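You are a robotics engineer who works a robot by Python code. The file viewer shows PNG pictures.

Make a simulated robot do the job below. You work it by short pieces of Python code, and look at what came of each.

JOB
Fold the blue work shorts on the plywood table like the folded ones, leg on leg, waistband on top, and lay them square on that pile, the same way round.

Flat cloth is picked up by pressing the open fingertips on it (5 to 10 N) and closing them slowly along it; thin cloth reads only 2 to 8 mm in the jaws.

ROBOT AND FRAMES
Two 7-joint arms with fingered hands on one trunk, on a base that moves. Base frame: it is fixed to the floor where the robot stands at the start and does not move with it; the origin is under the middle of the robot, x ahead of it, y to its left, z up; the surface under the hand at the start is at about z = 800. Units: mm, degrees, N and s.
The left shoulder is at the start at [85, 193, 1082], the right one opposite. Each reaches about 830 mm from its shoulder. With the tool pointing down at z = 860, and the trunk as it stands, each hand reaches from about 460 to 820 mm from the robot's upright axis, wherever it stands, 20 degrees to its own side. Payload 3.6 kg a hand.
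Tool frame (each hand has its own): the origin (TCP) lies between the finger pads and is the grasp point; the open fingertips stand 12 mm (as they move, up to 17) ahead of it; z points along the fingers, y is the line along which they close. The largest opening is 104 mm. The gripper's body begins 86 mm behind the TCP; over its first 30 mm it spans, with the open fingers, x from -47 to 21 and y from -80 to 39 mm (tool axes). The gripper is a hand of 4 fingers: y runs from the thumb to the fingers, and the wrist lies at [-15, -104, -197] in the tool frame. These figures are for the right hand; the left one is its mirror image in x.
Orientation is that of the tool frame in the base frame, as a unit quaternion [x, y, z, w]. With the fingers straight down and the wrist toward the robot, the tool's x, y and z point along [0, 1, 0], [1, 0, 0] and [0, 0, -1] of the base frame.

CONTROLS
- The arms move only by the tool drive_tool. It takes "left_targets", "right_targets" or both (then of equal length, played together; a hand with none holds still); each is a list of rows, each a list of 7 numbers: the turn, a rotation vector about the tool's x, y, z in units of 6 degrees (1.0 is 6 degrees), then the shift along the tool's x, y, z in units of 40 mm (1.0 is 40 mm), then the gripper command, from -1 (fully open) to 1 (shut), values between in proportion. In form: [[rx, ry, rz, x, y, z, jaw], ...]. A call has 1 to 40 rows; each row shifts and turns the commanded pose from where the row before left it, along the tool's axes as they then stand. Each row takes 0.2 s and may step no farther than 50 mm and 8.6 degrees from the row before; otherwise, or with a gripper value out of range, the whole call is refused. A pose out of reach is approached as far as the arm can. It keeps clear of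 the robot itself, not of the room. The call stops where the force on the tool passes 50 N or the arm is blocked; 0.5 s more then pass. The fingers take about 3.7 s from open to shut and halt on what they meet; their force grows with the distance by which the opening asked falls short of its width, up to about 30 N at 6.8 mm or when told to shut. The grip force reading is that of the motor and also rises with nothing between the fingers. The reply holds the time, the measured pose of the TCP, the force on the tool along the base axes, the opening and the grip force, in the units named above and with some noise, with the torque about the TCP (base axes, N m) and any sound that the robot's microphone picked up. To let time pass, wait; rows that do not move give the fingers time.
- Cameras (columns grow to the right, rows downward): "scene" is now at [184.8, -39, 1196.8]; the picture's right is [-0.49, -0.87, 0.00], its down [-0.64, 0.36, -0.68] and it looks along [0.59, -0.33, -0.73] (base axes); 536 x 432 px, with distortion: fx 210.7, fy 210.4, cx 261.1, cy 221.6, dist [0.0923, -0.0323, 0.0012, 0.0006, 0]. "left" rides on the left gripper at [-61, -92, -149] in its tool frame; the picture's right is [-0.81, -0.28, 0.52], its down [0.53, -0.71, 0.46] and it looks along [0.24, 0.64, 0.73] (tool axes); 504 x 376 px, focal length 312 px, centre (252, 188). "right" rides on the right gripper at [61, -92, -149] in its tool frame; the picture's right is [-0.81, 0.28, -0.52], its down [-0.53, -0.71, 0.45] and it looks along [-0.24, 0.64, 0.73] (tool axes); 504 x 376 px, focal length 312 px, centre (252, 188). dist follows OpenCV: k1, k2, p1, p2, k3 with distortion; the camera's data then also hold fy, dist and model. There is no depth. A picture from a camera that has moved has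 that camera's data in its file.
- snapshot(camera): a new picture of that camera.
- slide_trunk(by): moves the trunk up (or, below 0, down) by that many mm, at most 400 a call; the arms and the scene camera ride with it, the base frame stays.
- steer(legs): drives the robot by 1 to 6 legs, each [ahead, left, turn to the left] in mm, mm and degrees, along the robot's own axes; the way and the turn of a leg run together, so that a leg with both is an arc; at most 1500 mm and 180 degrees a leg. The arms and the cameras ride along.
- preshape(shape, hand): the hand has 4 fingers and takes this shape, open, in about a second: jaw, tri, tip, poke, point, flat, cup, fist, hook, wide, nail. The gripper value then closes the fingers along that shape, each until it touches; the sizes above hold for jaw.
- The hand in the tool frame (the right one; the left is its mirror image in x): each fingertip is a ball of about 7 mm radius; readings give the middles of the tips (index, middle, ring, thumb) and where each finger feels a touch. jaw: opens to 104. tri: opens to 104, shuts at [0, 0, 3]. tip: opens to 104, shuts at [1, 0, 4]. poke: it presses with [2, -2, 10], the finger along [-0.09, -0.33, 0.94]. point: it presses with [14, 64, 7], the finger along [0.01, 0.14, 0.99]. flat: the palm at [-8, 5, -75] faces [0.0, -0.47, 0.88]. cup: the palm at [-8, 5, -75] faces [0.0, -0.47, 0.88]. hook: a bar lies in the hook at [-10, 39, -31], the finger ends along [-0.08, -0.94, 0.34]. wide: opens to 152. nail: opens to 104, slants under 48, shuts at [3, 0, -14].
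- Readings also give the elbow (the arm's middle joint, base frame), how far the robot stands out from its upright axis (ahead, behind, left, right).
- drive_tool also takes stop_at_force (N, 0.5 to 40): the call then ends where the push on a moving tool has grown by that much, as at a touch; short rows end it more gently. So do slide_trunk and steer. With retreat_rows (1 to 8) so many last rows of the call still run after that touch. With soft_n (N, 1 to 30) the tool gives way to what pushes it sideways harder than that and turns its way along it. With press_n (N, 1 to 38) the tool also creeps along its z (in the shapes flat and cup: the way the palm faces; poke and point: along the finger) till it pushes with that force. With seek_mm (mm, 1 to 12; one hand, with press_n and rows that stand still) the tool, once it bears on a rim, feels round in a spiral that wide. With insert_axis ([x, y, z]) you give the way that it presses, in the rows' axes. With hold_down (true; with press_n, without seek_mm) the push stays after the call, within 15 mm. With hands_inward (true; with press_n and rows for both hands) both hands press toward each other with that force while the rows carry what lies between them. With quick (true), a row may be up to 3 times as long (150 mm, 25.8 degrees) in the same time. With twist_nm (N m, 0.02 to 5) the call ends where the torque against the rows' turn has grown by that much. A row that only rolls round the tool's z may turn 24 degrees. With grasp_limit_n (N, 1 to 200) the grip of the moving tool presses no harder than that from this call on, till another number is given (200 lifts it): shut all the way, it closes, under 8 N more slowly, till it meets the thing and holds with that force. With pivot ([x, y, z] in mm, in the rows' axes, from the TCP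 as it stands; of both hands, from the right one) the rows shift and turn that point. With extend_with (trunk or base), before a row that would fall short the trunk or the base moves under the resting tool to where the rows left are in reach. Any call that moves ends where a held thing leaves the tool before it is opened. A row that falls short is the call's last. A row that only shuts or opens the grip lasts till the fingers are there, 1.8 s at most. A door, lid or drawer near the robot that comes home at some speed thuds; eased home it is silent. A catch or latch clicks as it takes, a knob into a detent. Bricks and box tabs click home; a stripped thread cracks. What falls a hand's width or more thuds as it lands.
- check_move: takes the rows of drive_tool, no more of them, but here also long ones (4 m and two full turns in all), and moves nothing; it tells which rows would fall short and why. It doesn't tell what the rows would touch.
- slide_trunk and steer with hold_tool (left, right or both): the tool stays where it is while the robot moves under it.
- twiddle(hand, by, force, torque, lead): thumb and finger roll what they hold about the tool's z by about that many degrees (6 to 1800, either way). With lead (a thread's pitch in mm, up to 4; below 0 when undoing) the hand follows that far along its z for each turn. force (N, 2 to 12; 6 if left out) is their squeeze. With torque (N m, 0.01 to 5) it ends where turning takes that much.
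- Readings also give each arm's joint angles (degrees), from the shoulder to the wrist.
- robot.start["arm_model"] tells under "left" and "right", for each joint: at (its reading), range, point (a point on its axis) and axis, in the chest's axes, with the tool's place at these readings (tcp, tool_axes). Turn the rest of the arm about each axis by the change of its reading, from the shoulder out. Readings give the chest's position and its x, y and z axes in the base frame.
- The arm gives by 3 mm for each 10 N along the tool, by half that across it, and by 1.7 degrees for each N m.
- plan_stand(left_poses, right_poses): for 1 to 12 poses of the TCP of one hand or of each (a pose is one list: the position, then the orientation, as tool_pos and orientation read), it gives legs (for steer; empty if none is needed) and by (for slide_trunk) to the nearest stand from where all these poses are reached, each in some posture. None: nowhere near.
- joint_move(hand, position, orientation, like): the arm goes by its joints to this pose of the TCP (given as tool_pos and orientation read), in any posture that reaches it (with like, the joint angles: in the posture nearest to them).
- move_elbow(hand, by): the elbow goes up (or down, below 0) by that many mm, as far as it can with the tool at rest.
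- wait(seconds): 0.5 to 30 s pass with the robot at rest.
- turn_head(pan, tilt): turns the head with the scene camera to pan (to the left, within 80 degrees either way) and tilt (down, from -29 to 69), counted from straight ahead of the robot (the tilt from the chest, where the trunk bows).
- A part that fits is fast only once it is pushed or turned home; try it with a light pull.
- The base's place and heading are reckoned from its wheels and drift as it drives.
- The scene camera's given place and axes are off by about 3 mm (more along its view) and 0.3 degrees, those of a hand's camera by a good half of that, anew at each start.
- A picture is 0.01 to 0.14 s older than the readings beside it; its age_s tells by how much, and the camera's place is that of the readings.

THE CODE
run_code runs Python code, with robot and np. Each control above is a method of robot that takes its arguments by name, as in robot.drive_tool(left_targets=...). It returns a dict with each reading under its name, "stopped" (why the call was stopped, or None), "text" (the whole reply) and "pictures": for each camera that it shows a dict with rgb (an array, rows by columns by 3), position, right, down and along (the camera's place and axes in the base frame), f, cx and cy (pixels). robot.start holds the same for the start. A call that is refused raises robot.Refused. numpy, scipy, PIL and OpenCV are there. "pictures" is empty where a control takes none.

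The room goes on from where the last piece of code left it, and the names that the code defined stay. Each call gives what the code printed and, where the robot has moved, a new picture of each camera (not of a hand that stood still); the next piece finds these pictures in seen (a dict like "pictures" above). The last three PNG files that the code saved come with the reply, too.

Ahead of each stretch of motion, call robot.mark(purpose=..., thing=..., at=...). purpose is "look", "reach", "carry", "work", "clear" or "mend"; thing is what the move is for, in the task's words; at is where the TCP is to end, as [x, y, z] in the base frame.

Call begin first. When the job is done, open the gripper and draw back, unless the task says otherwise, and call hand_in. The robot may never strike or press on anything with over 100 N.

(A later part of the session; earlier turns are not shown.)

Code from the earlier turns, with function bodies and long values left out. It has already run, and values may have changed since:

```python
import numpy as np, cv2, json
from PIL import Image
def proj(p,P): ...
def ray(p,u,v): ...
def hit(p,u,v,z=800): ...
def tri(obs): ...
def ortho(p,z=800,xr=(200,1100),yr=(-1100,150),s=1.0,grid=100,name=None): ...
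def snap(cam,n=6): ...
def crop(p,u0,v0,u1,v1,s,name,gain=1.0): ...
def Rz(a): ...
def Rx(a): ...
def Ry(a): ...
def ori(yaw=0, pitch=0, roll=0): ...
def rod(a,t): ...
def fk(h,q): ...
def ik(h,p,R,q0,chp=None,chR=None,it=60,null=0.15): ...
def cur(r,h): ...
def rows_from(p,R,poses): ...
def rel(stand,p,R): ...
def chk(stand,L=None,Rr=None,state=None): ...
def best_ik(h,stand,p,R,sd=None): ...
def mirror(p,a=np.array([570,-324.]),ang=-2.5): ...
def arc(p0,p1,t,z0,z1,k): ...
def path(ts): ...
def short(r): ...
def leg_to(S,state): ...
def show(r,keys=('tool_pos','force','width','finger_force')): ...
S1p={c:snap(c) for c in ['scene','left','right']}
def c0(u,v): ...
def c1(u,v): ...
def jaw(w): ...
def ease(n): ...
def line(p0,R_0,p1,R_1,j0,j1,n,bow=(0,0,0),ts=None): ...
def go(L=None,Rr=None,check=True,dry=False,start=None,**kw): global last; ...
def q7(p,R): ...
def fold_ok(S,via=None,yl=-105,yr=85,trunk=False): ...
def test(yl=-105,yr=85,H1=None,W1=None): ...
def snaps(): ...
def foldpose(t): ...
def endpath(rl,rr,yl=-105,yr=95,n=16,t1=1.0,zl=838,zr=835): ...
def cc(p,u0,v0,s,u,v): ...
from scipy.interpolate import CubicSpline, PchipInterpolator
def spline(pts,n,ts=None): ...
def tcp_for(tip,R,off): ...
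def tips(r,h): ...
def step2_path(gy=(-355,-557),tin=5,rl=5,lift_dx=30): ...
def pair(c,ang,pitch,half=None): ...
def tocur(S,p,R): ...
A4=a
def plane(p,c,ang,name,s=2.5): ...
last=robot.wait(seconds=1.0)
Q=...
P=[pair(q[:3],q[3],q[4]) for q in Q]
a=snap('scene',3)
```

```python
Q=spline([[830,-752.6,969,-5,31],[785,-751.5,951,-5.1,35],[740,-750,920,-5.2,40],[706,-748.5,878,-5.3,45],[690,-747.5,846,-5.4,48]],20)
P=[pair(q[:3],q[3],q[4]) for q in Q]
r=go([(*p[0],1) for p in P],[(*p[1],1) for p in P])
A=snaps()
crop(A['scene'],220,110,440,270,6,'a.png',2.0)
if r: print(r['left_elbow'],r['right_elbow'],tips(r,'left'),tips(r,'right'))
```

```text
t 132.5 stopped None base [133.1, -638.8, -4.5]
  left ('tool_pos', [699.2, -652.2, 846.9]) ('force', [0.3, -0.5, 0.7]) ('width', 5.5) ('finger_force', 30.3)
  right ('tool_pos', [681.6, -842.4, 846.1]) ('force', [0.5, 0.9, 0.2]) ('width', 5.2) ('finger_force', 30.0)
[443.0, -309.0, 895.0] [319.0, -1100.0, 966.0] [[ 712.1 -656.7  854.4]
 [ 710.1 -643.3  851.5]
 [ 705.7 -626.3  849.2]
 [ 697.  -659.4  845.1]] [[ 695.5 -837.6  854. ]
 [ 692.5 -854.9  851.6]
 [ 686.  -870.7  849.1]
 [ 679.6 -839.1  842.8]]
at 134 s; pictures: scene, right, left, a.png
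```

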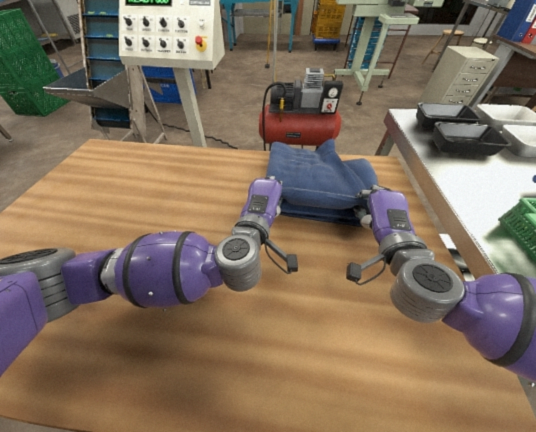

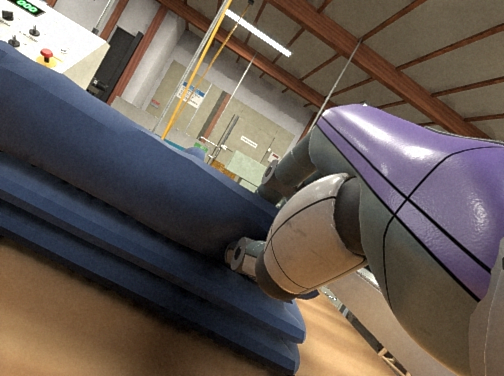

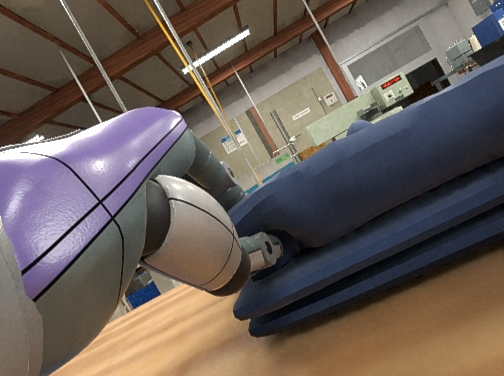

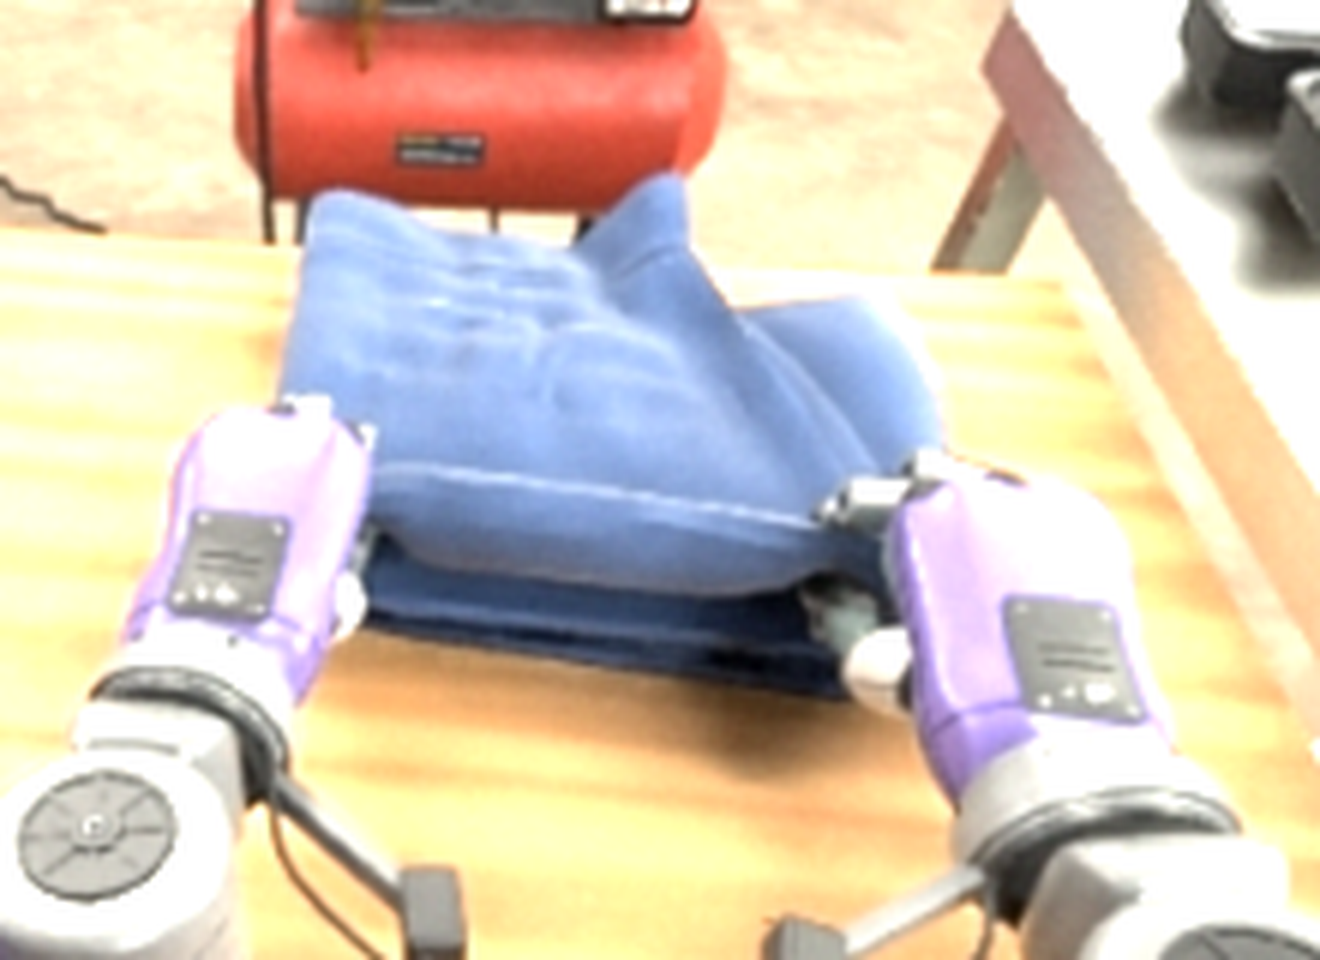

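```python
o1=ortho(A['scene'],z=835,xr=(600,1020),yr=(-1000,-560),s=2,grid=50)
o2=ortho(A4,z=818,xr=(600,1020),yr=(-1000,-560),s=2,grid=50)
Image.fromarray(np.clip(np.hstack([o1,o2])*1.5,0,255).astype(np.uint8)).save('o.png')
crop(A['left'],200,60,504,376,4,'a.png',2.4);crop(A['right'],0,20,340,376,4,'b.png',2.0)
print(tri([(A['right'],303,340),cc(A4,250,15,6,778,1225)]),tri([(A['right'],297,372),cc(A4,250,15,6,762,1270)]))
print(tri([(A['left'],234,314),cc(A4,250,15,6,93,1152)]),tri([(A['left'],249,333),cc(A4,250,15,6,100,1170)]))
print(tri([(A['left'],360,122),cc(A['scene'],220,110,6,670,178)]))
```

```text
(array([ 669.34514493, -894.3292438 ,  814.64993435]), [array([-3.6, -2.6]), array([1.1, 0.5])]) (array([ 654.4558208 , -889.29174064,  804.05297616]), [array([-5.1, -4.3]), array([1.4, 0.7])])
(array([ 684.97372922, -626.5843052 ,  824.92572488]), [array([-0.,  0.]), array([-0., -0.])]) (array([ 687.16297268, -628.77610724,  811.41521731]), [array([ 0.9, -1.5]), array([-0.3,  0.2])])
(array([ 901.80883631, -803.76636135,  880.56402216]), [array([-2.9,  1.3]), array([1.2, 0.3])])
at 134 s; pictures: o.png, a.png, b.png
```

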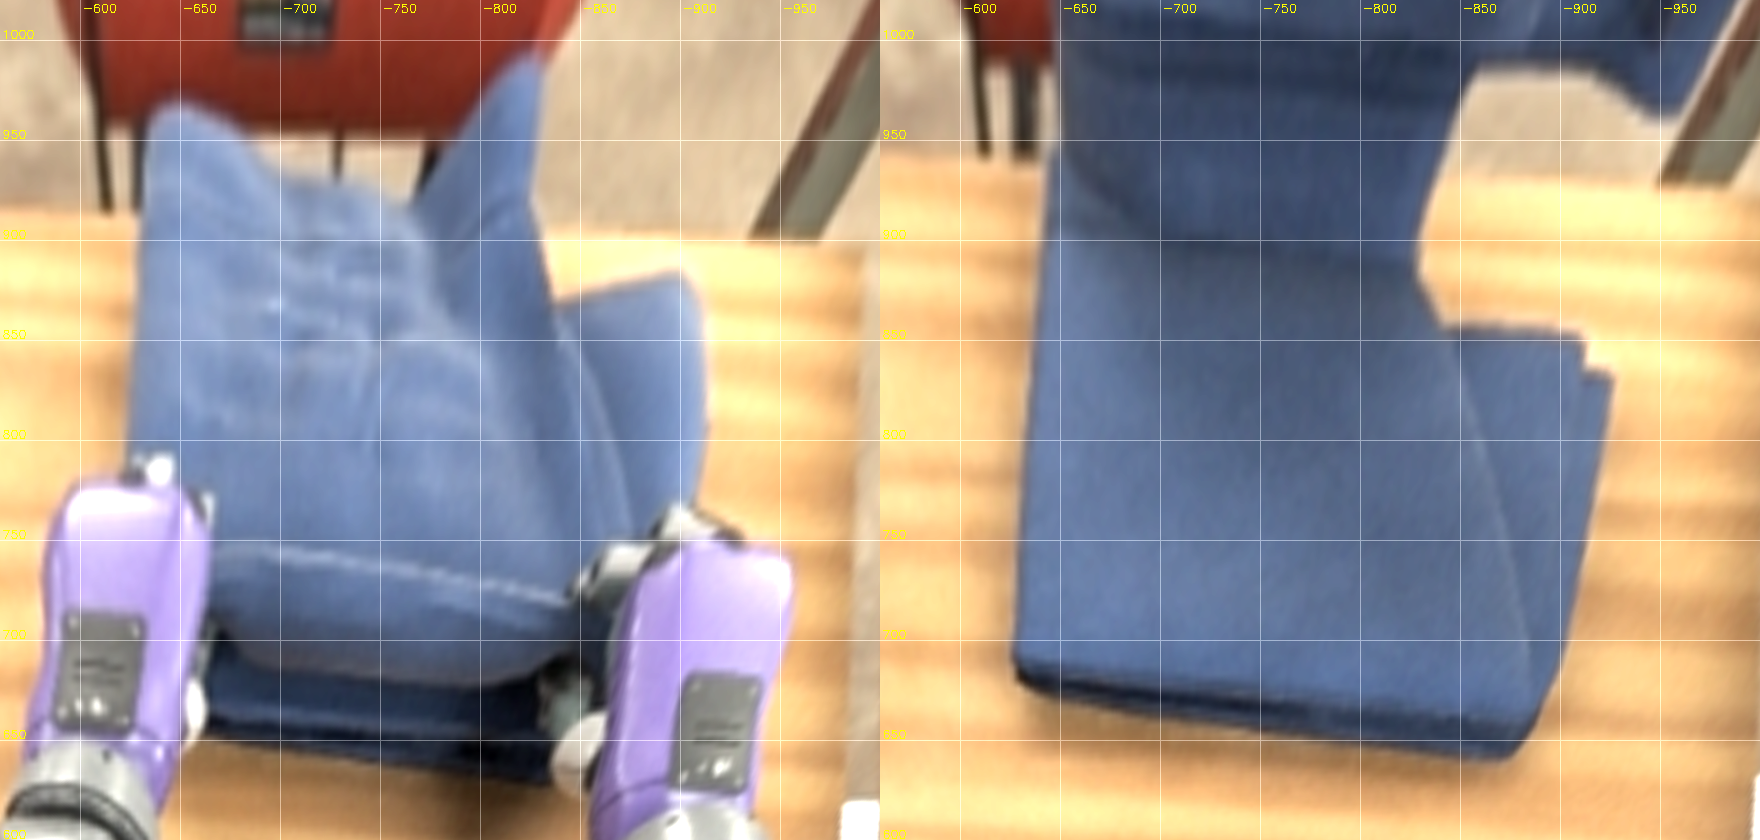

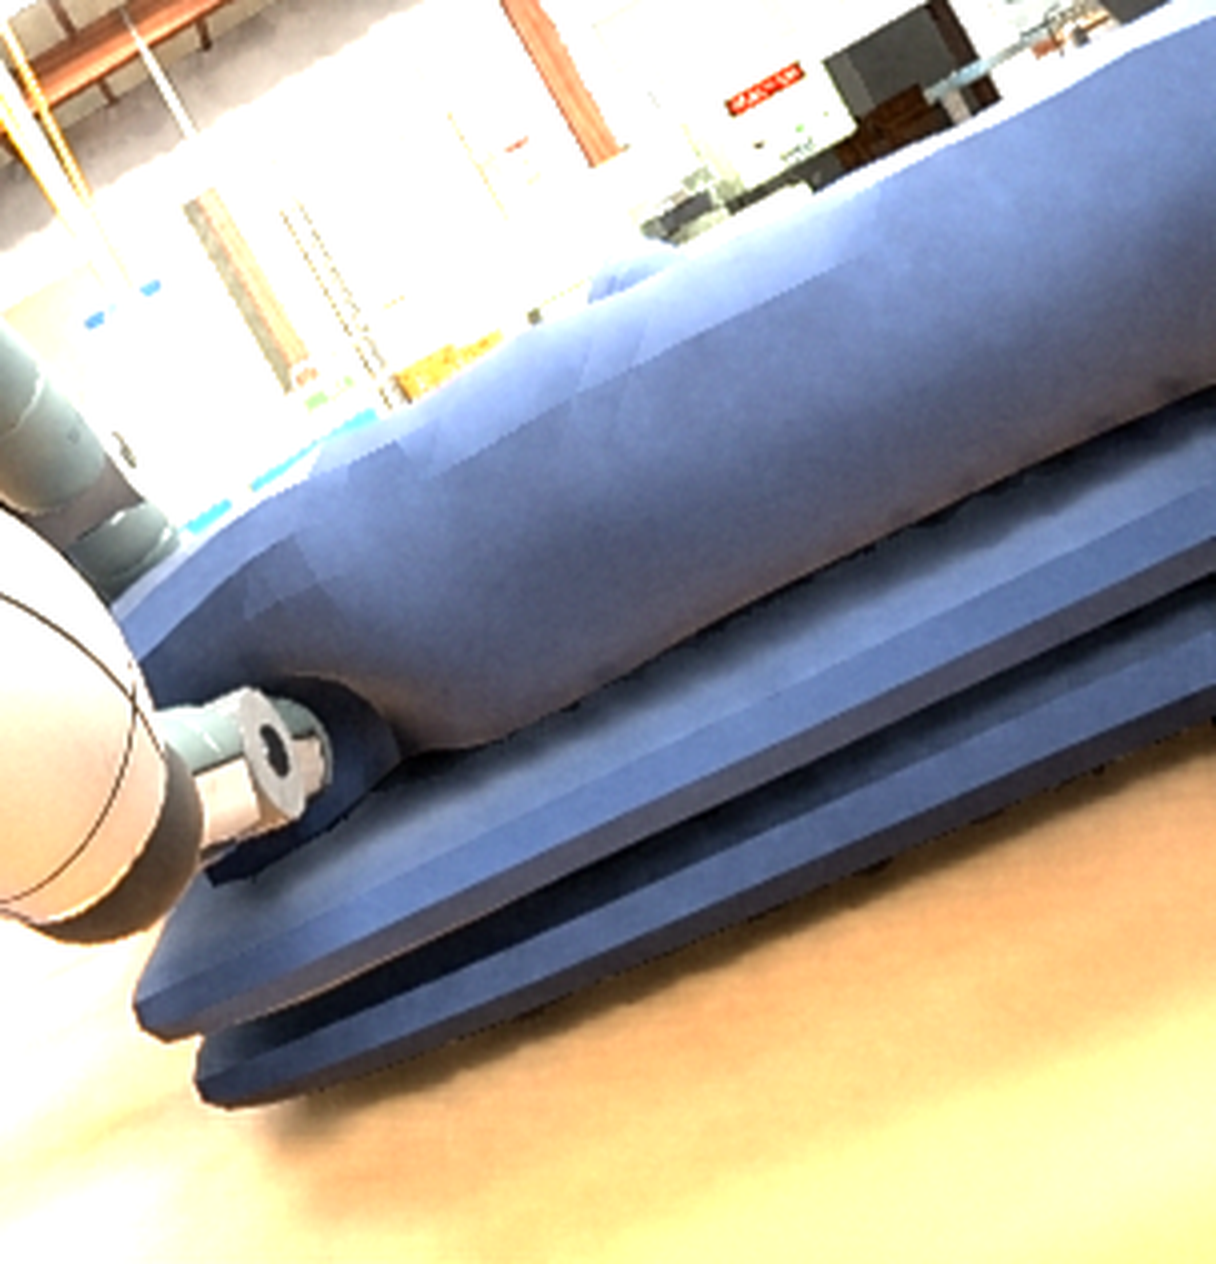

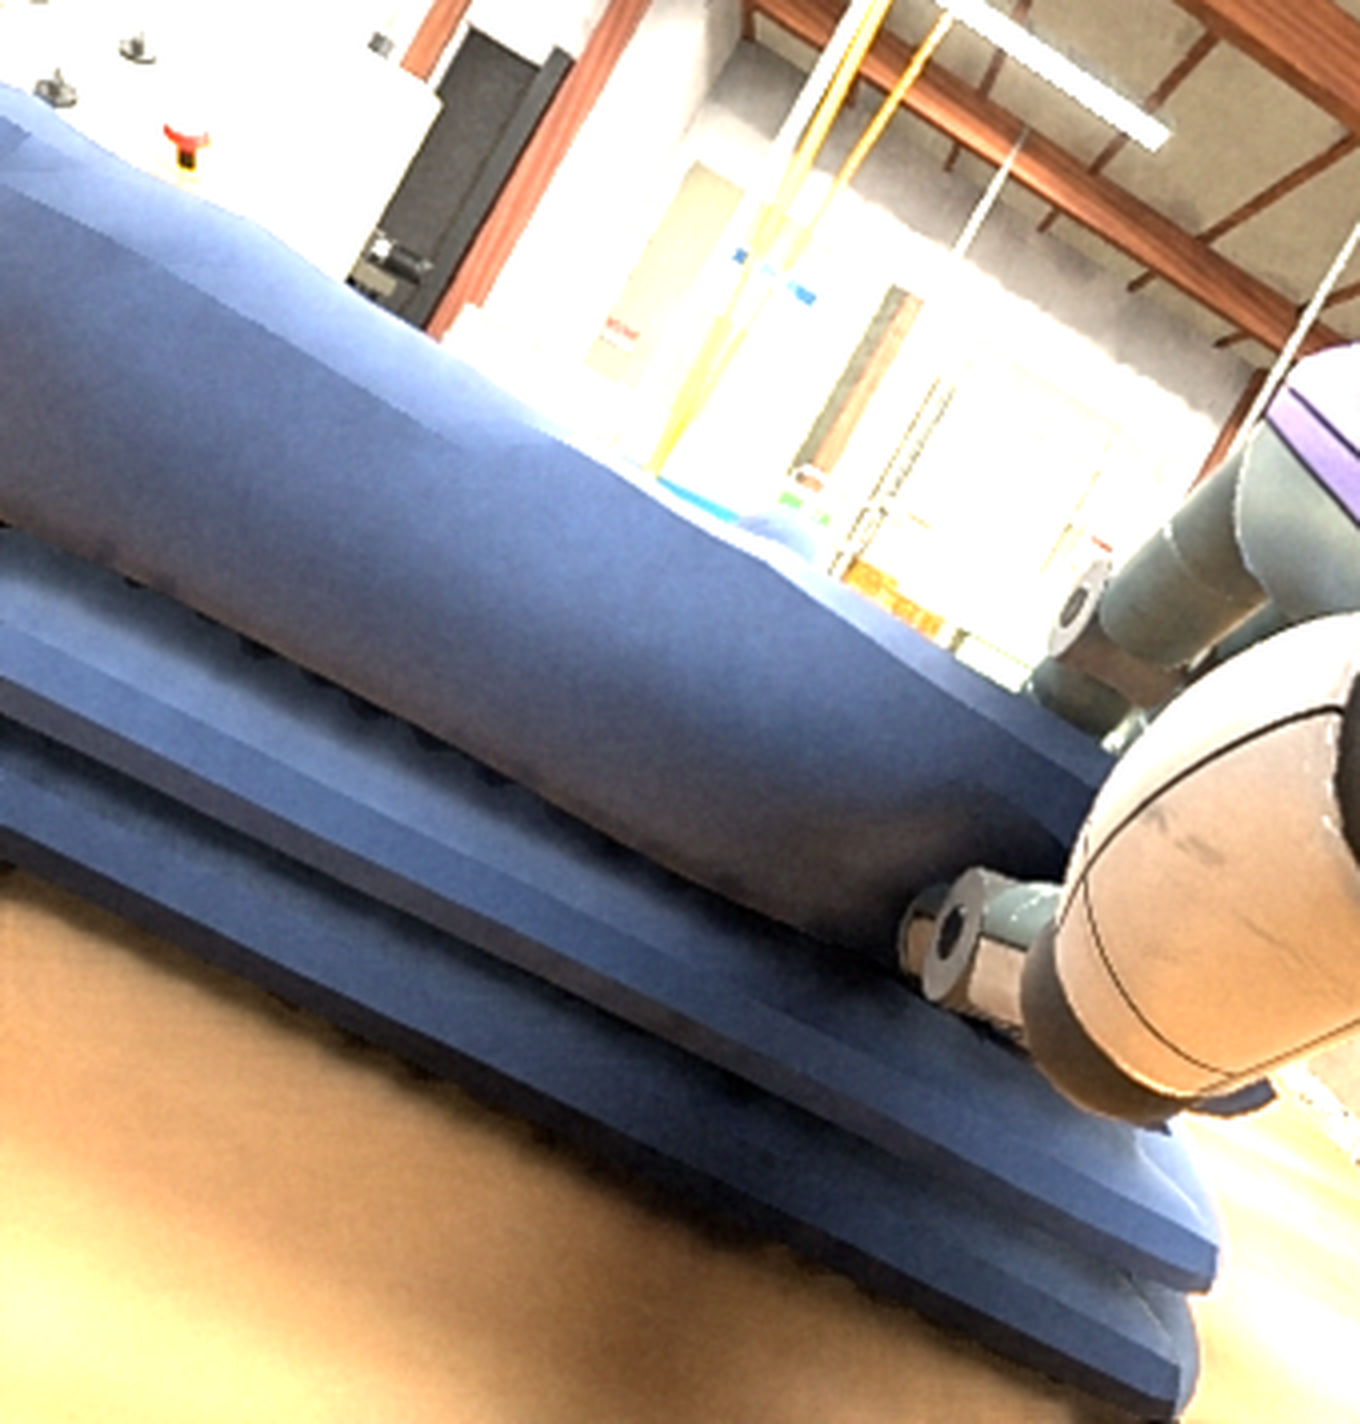

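```python
robot.mark(purpose='clear',thing='let go of the fold and smooth it down',at=[652,-840,845])
def from_f(Fx,Fz,pitch,w,ang=-5.4):
    h=w/2+7.5; p=np.radians(pitch)
    x=Fx-h*np.cos(p)-3.5*np.sin(p); z=Fz-h*np.sin(p)+3.5*np.cos(p)
    y=-747.5+(x-690)*np.tan(np.radians(ang))
    P=pair((x,y,z),ang,pitch); return (*P[0],jaw(w)),(*P[1],jaw(w))
KF=np.array([[0,700,852,48,2],[3,708,864,46,16],[6,712,873,40,32],[9,708,872,30,46],[12,699,864,22,52],[15,690,856,17,54],[17,687,854,16,54]],float)
F=PchipInterpolator(KF[:,0],KF[:,1:])(np.arange(1,18))
P=[from_f(*f) for f in F]
print([ (np.round(p[0][0]+p[0][1]@[0,-(f[3]/2+7.5),3])[[0,2]]).tolist() for p,f in zip(P,F)])
r=go([p[0] for p in P],[p[1] for p in P])
A=snaps()
crop(A['scene'],220,110,440,270,6,'a.png',1.8)
if r: print(tips(r,'left'),tips(r,'right'))
```

```text
[[697.0, 841.0], [697.0, 842.0], [695.0, 842.0], [693.0, 843.0], [689.0, 844.0], [685.0, 843.0], [679.0, 842.0], [671.0, 841.0], [664.0, 842.0], [658.0, 842.0], [652.0, 840.0], [646.0, 839.0], [641.0, 838.0], [637.0, 837.0], [633.0, 836.0], [631.0, 836.0], [630.0, 835.0]]
t 138.1 stopped None base [133.1, -638.8, -4.5]
  left ('tool_pos', [662.1, -648.6, 848.3]) ('force', [-0.3, 0.3, 0.3]) ('width', 52.9) ('finger_force', 0.0)
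  right ('tool_pos', [643.7, -840.1, 847.0]) ('force', [-0.1, -0.3, -0.2]) ('width', 53.0) ('finger_force', 0.1)
[[ 693.7 -659.6  854.6]
 [ 697.5 -643.5  853.4]
 [ 699.2 -625.8  856.2]
 [ 630.5 -643.7  835.5]] [[ 676.3 -834.4  853. ]
 [ 676.7 -851.8  852.7]
 [ 676.3 -867.5  854.1]
 [ 610.5 -838.8  834.5]]
at 138 s; pictures: scene, right, left, a.png
```

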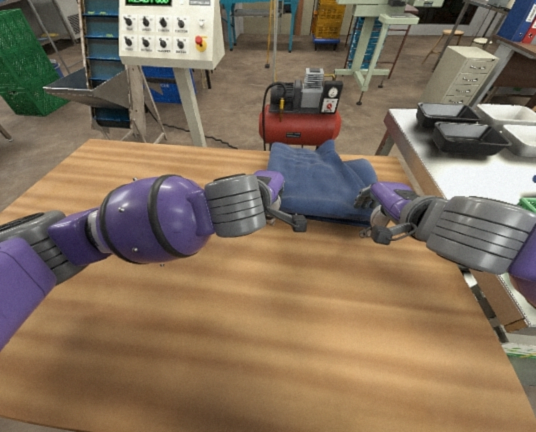

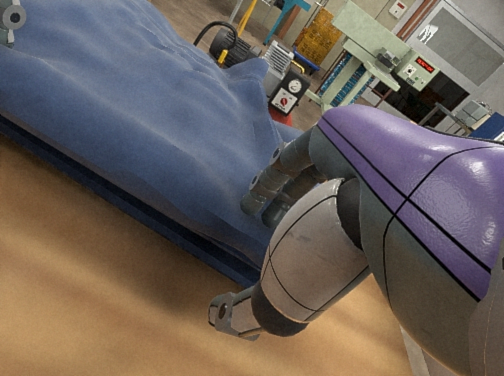

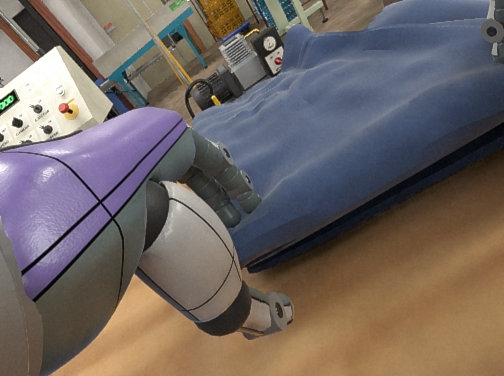

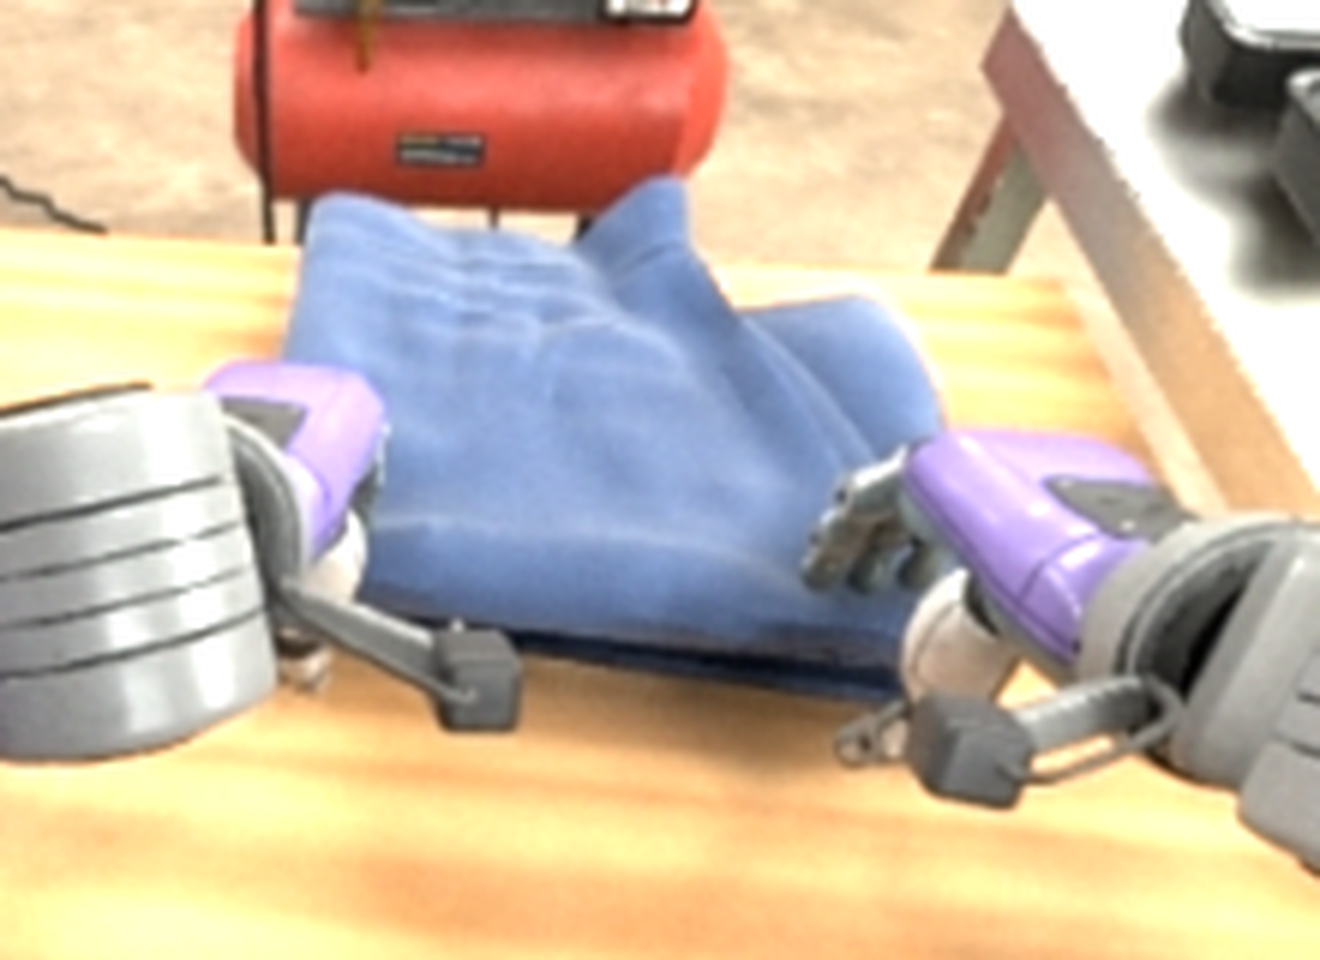

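```python
crop(A['right'],130,20,330,170,6,'a.png',1.7);crop(A['left'],170,0,504,150,4,'b.png',1.9)
print(tri([(A['left'],297,26),cc(A['scene'],220,110,6,668,178),(A['right'],259,58)]))
print(tri([(A['left'],420,0),cc(A['scene'],220,110,6,860,298)]))
```

```text
(array([ 891.16103045, -798.77286906,  884.34772087]), [array([-3.8,  0.1]), array([0.6, 0.9]), array([0.9, 0.9])])
(array([ 813.2637241 , -877.59311758,  864.15033983]), [array([-15.1,  -3.3]), array([2.5, 4.6])])
at 138 s; pictures: a.png, b.png
```

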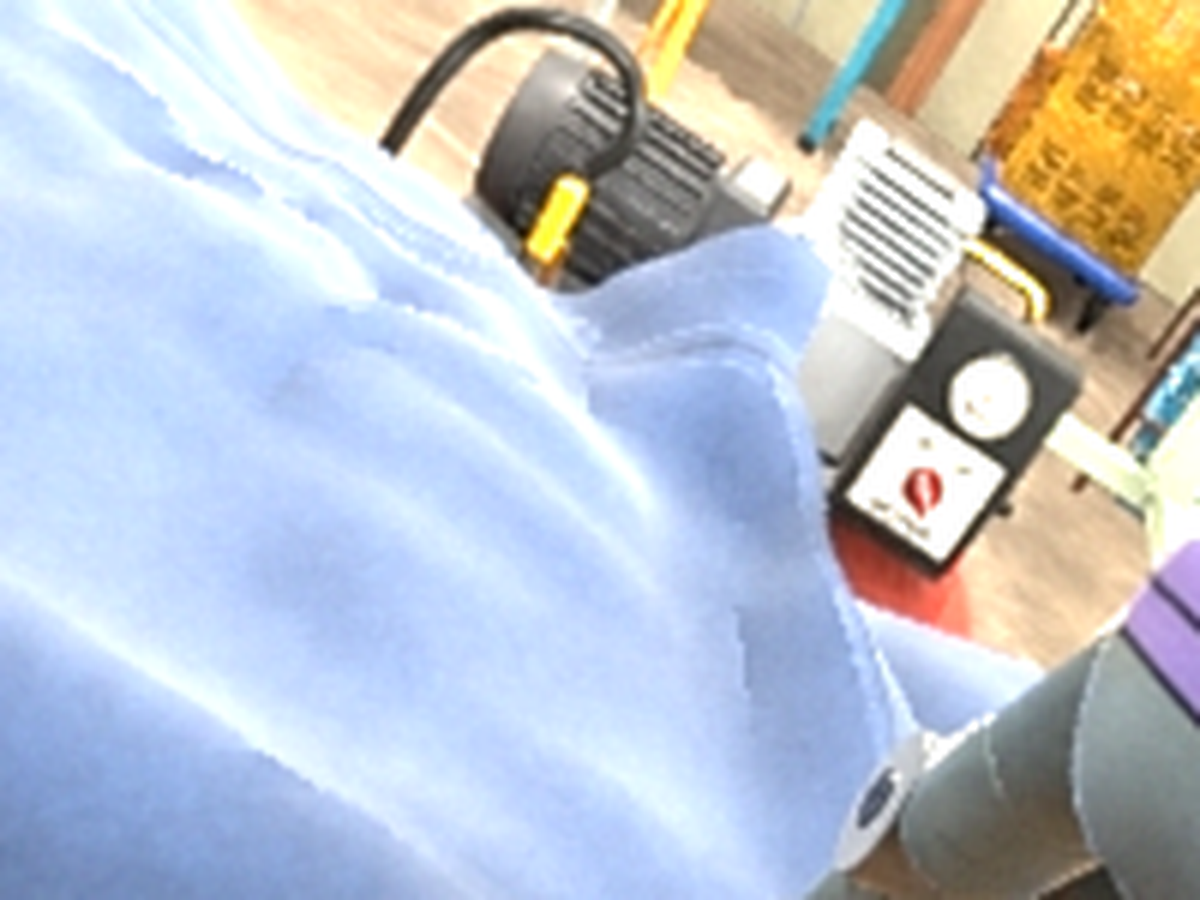

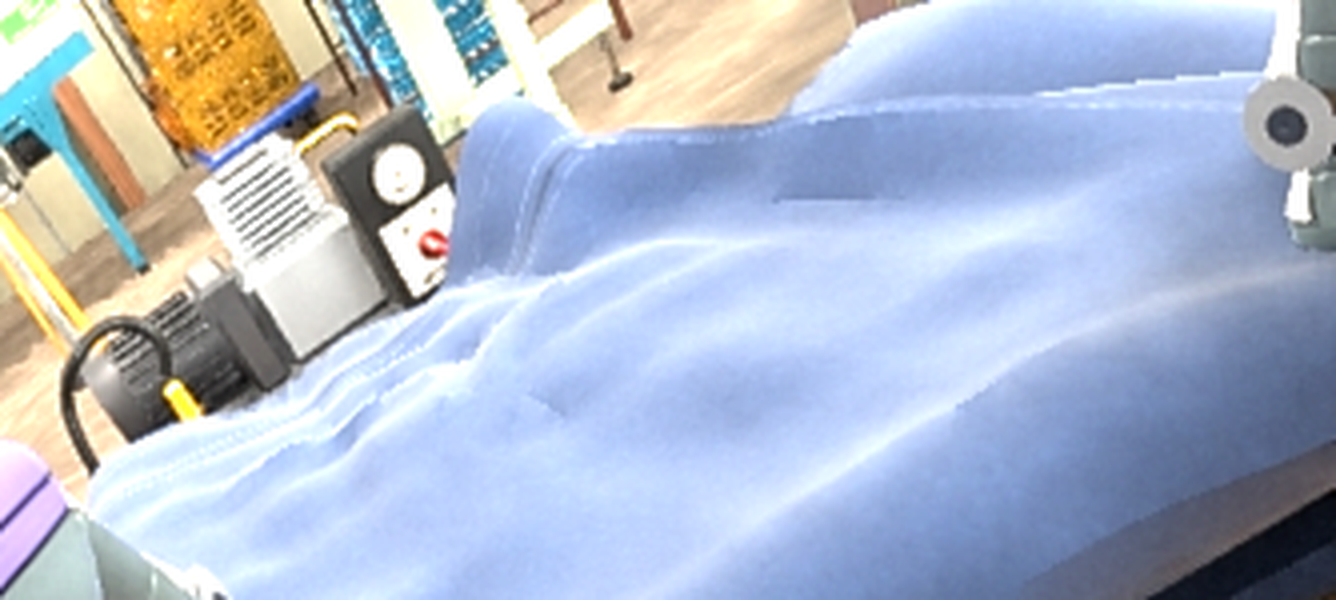

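```python
robot.mark(purpose='look',thing='outer side of the laid shorts, before smoothing the corners',at=[760,-995,885])
J5=jaw(54)
pl,Rl=cur(last,'left');pr,R_=cur(last,'right')
QL=spline([[*pl],pl+[-3,2,25],[640,-600,935],[610,-520,965]],16)
QR=spline([[*pr],pr+[0,-3,25],[690,-915,900],[760,-995,888]],16)
sl=line(pl,Rl,pl,ori(-30,10),J5,J5,16);sr=line(pr,R_,pr,ori(28,24),J5,J5,16)
r=go([(q,s[1],J5) for q,s in zip(QL,sl)],[(q,s[1],J5) for q,s in zip(QR,sr)])
A=snaps()
crop(A['right'],0,40,330,300,4,'a.png',1.6);crop(A['scene'],240,120,420,250,7,'b.png',1.7)
```

```text
t 141.9 stopped None base [133.1, -638.8, -4.5]
  left ('tool_pos', [610.2, -519.5, 964.8]) ('force', [-0.2, 0.5, 0.5]) ('width', 52.9) ('finger_force', 0.1)
  right ('tool_pos', [759.2, -995.2, 886.7]) ('force', [-0.2, 0.1, -0.3]) ('width', 53.0) ('finger_force', 0.1)
at 142 s; pictures: scene, right, left, a.png, b.png
```

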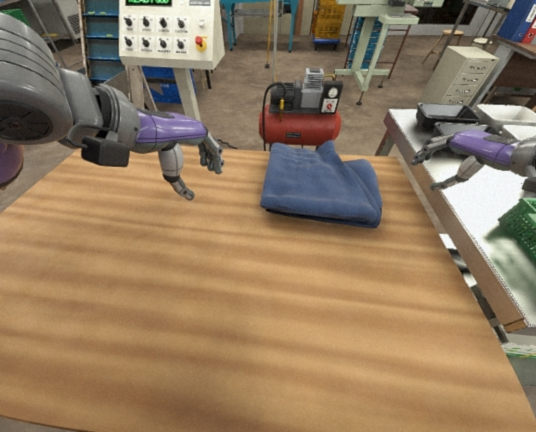

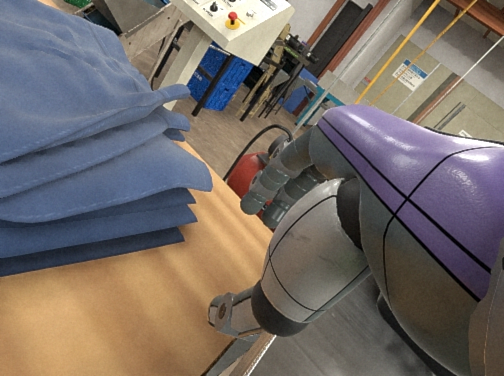

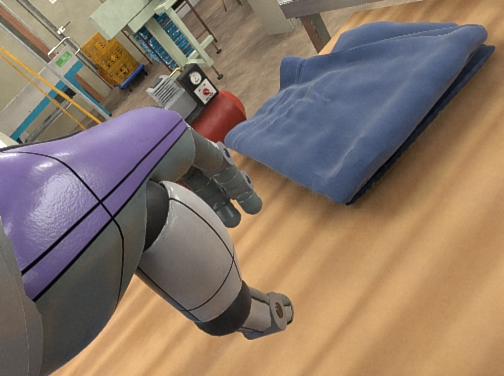

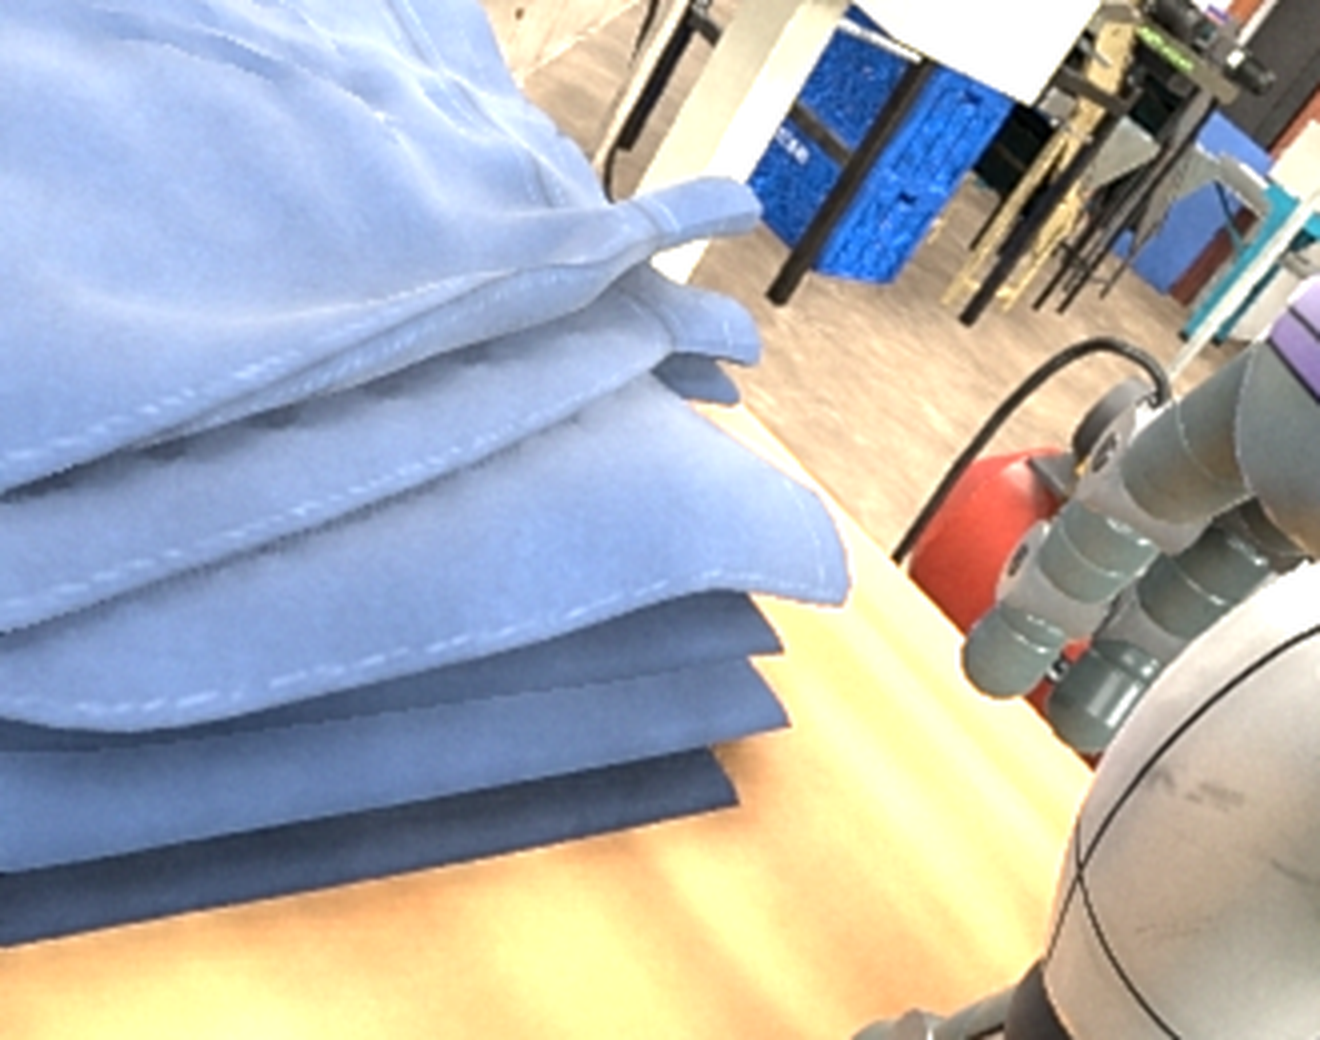

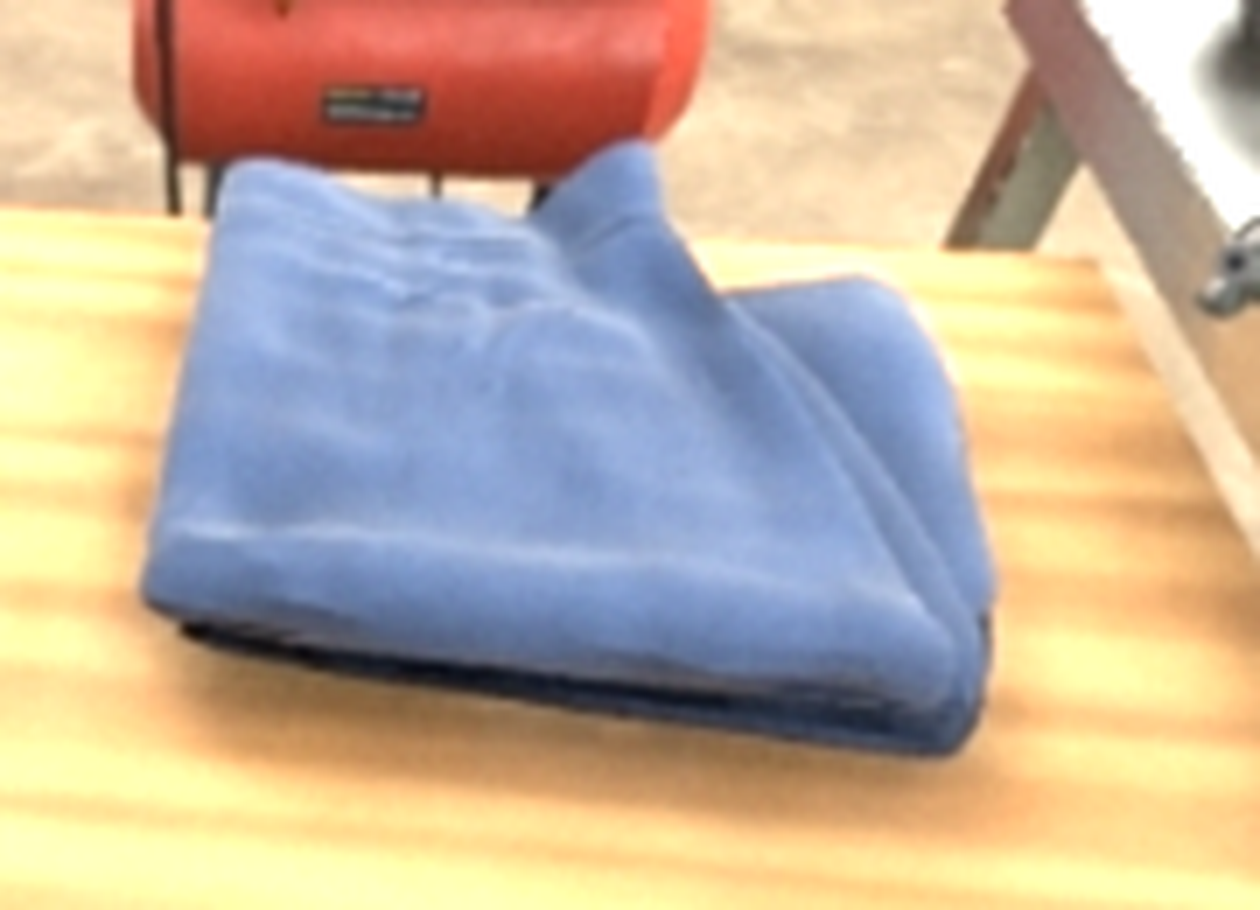

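```python
crop(A['left'],210,10,504,215,5,'a.png',1.7)
R_=A['right'];S_=A['scene'];L_=A['left']
print('top waist hump',tri([cc(R_,0,40,4,725,180),cc(S_,240,120,7,635,142),(L_,290,56)]))
print('hem hump',tri([cc(R_,0,40,4,812,492),cc(S_,240,120,7,865,278)]))
print('hem tip',tri([cc(R_,0,40,4,843,603),cc(S_,240,120,7,935,345)]))
print('waist L',tri([(L_,224,139),cc(S_,240,120,7,228,170)]))
print('fold L',tri([(L_,343,203),cc(S_,240,120,7,143,598)]))
print('fold R',tri([(L_,487,35),cc(S_,240,120,7,960,690)]))
o1=ortho(S_,z=842,xr=(600,1020),yr=(-1000,-560),s=2,grid=50)
o2=ortho(S1p['scene'],z=825,xr=(600,1020),yr=(-1000,-560),s=2,grid=50)
Image.fromarray(np.clip(np.hstack([o1,o2])*1.4,0,255).astype(np.uint8)).save('o.png')
for nm,u,v in [('p1',783,652),('p2',790,727),('p3',739,804),('lowwaist',760,360),('pilewaist',740,400)]:
    print(nm,[np.round(hit(*cc(R_,0,40,4,u,v),z)) for z in (803,812,822,832,842,852)])
```

```text
top waist hump (array([ 900.44337767, -802.68863086,  879.54692204]), [array([-1.5, -0.7]), array([1.7, 0.4]), array([-2.4,  1. ])])
hem hump (array([ 868.67268623, -892.93407669,  844.71513238]), [array([-1.8,  1.3]), array([ 0.3, -0.8])])
hem tip (array([ 851.42875376, -921.70301426,  832.49069338]), [array([-6.3,  4.8]), array([ 0.9, -2.8])])
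waist L (array([ 917.03496135, -635.52006025,  859.48171856]), [array([1.8, 1.2]), array([-0.1, -1.2])])
fold L (array([ 672.33956302, -615.04745694,  842.06340719]), [array([-0.1, -0.2]), array([-0. ,  0.1])])
fold R (array([ 652.14238769, -873.12870367,  835.20273861]), [array([-0.6, -0.6]), array([-0.2,  0.4])])
p1 [array([ 876., -910.,  803.]), array([ 862., -915.,  812.]), array([ 848., -921.,  822.]), array([ 833., -926.,  832.]), array([ 818., -931.,  842.]), array([ 803., -937.,  852.])]
p2 [array([ 855., -931.,  803.]), array([ 843., -935.,  812.]), array([ 829., -939.,  822.]), array([ 815., -944.,  832.]), array([ 802., -948.,  842.]), array([ 788., -952.,  852.])]
p3 [array([ 821., -943.,  803.]), array([ 811., -946.,  812.]), array([ 799., -950.,  822.]), array([ 787., -954.,  832.]), array([ 775., -957.,  842.]), array([ 763., -961.,  852.])]
lowwaist [array([ 998., -789.,  803.]), array([ 979., -800.,  812.]), array([ 957., -812.,  822.]), array([ 936., -824.,  832.]), array([ 914., -836.,  842.]), array([ 893., -848.,  852.])]
pilewaist [array([ 963., -811.,  803.]), array([ 945., -820.,  812.]), array([ 926., -831.,  822.]), array([ 906., -842.,  832.]), array([ 887., -853.,  842.]), array([ 867., -864.,  852.])]
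at 142 s; pictures: a.png, o.png
```

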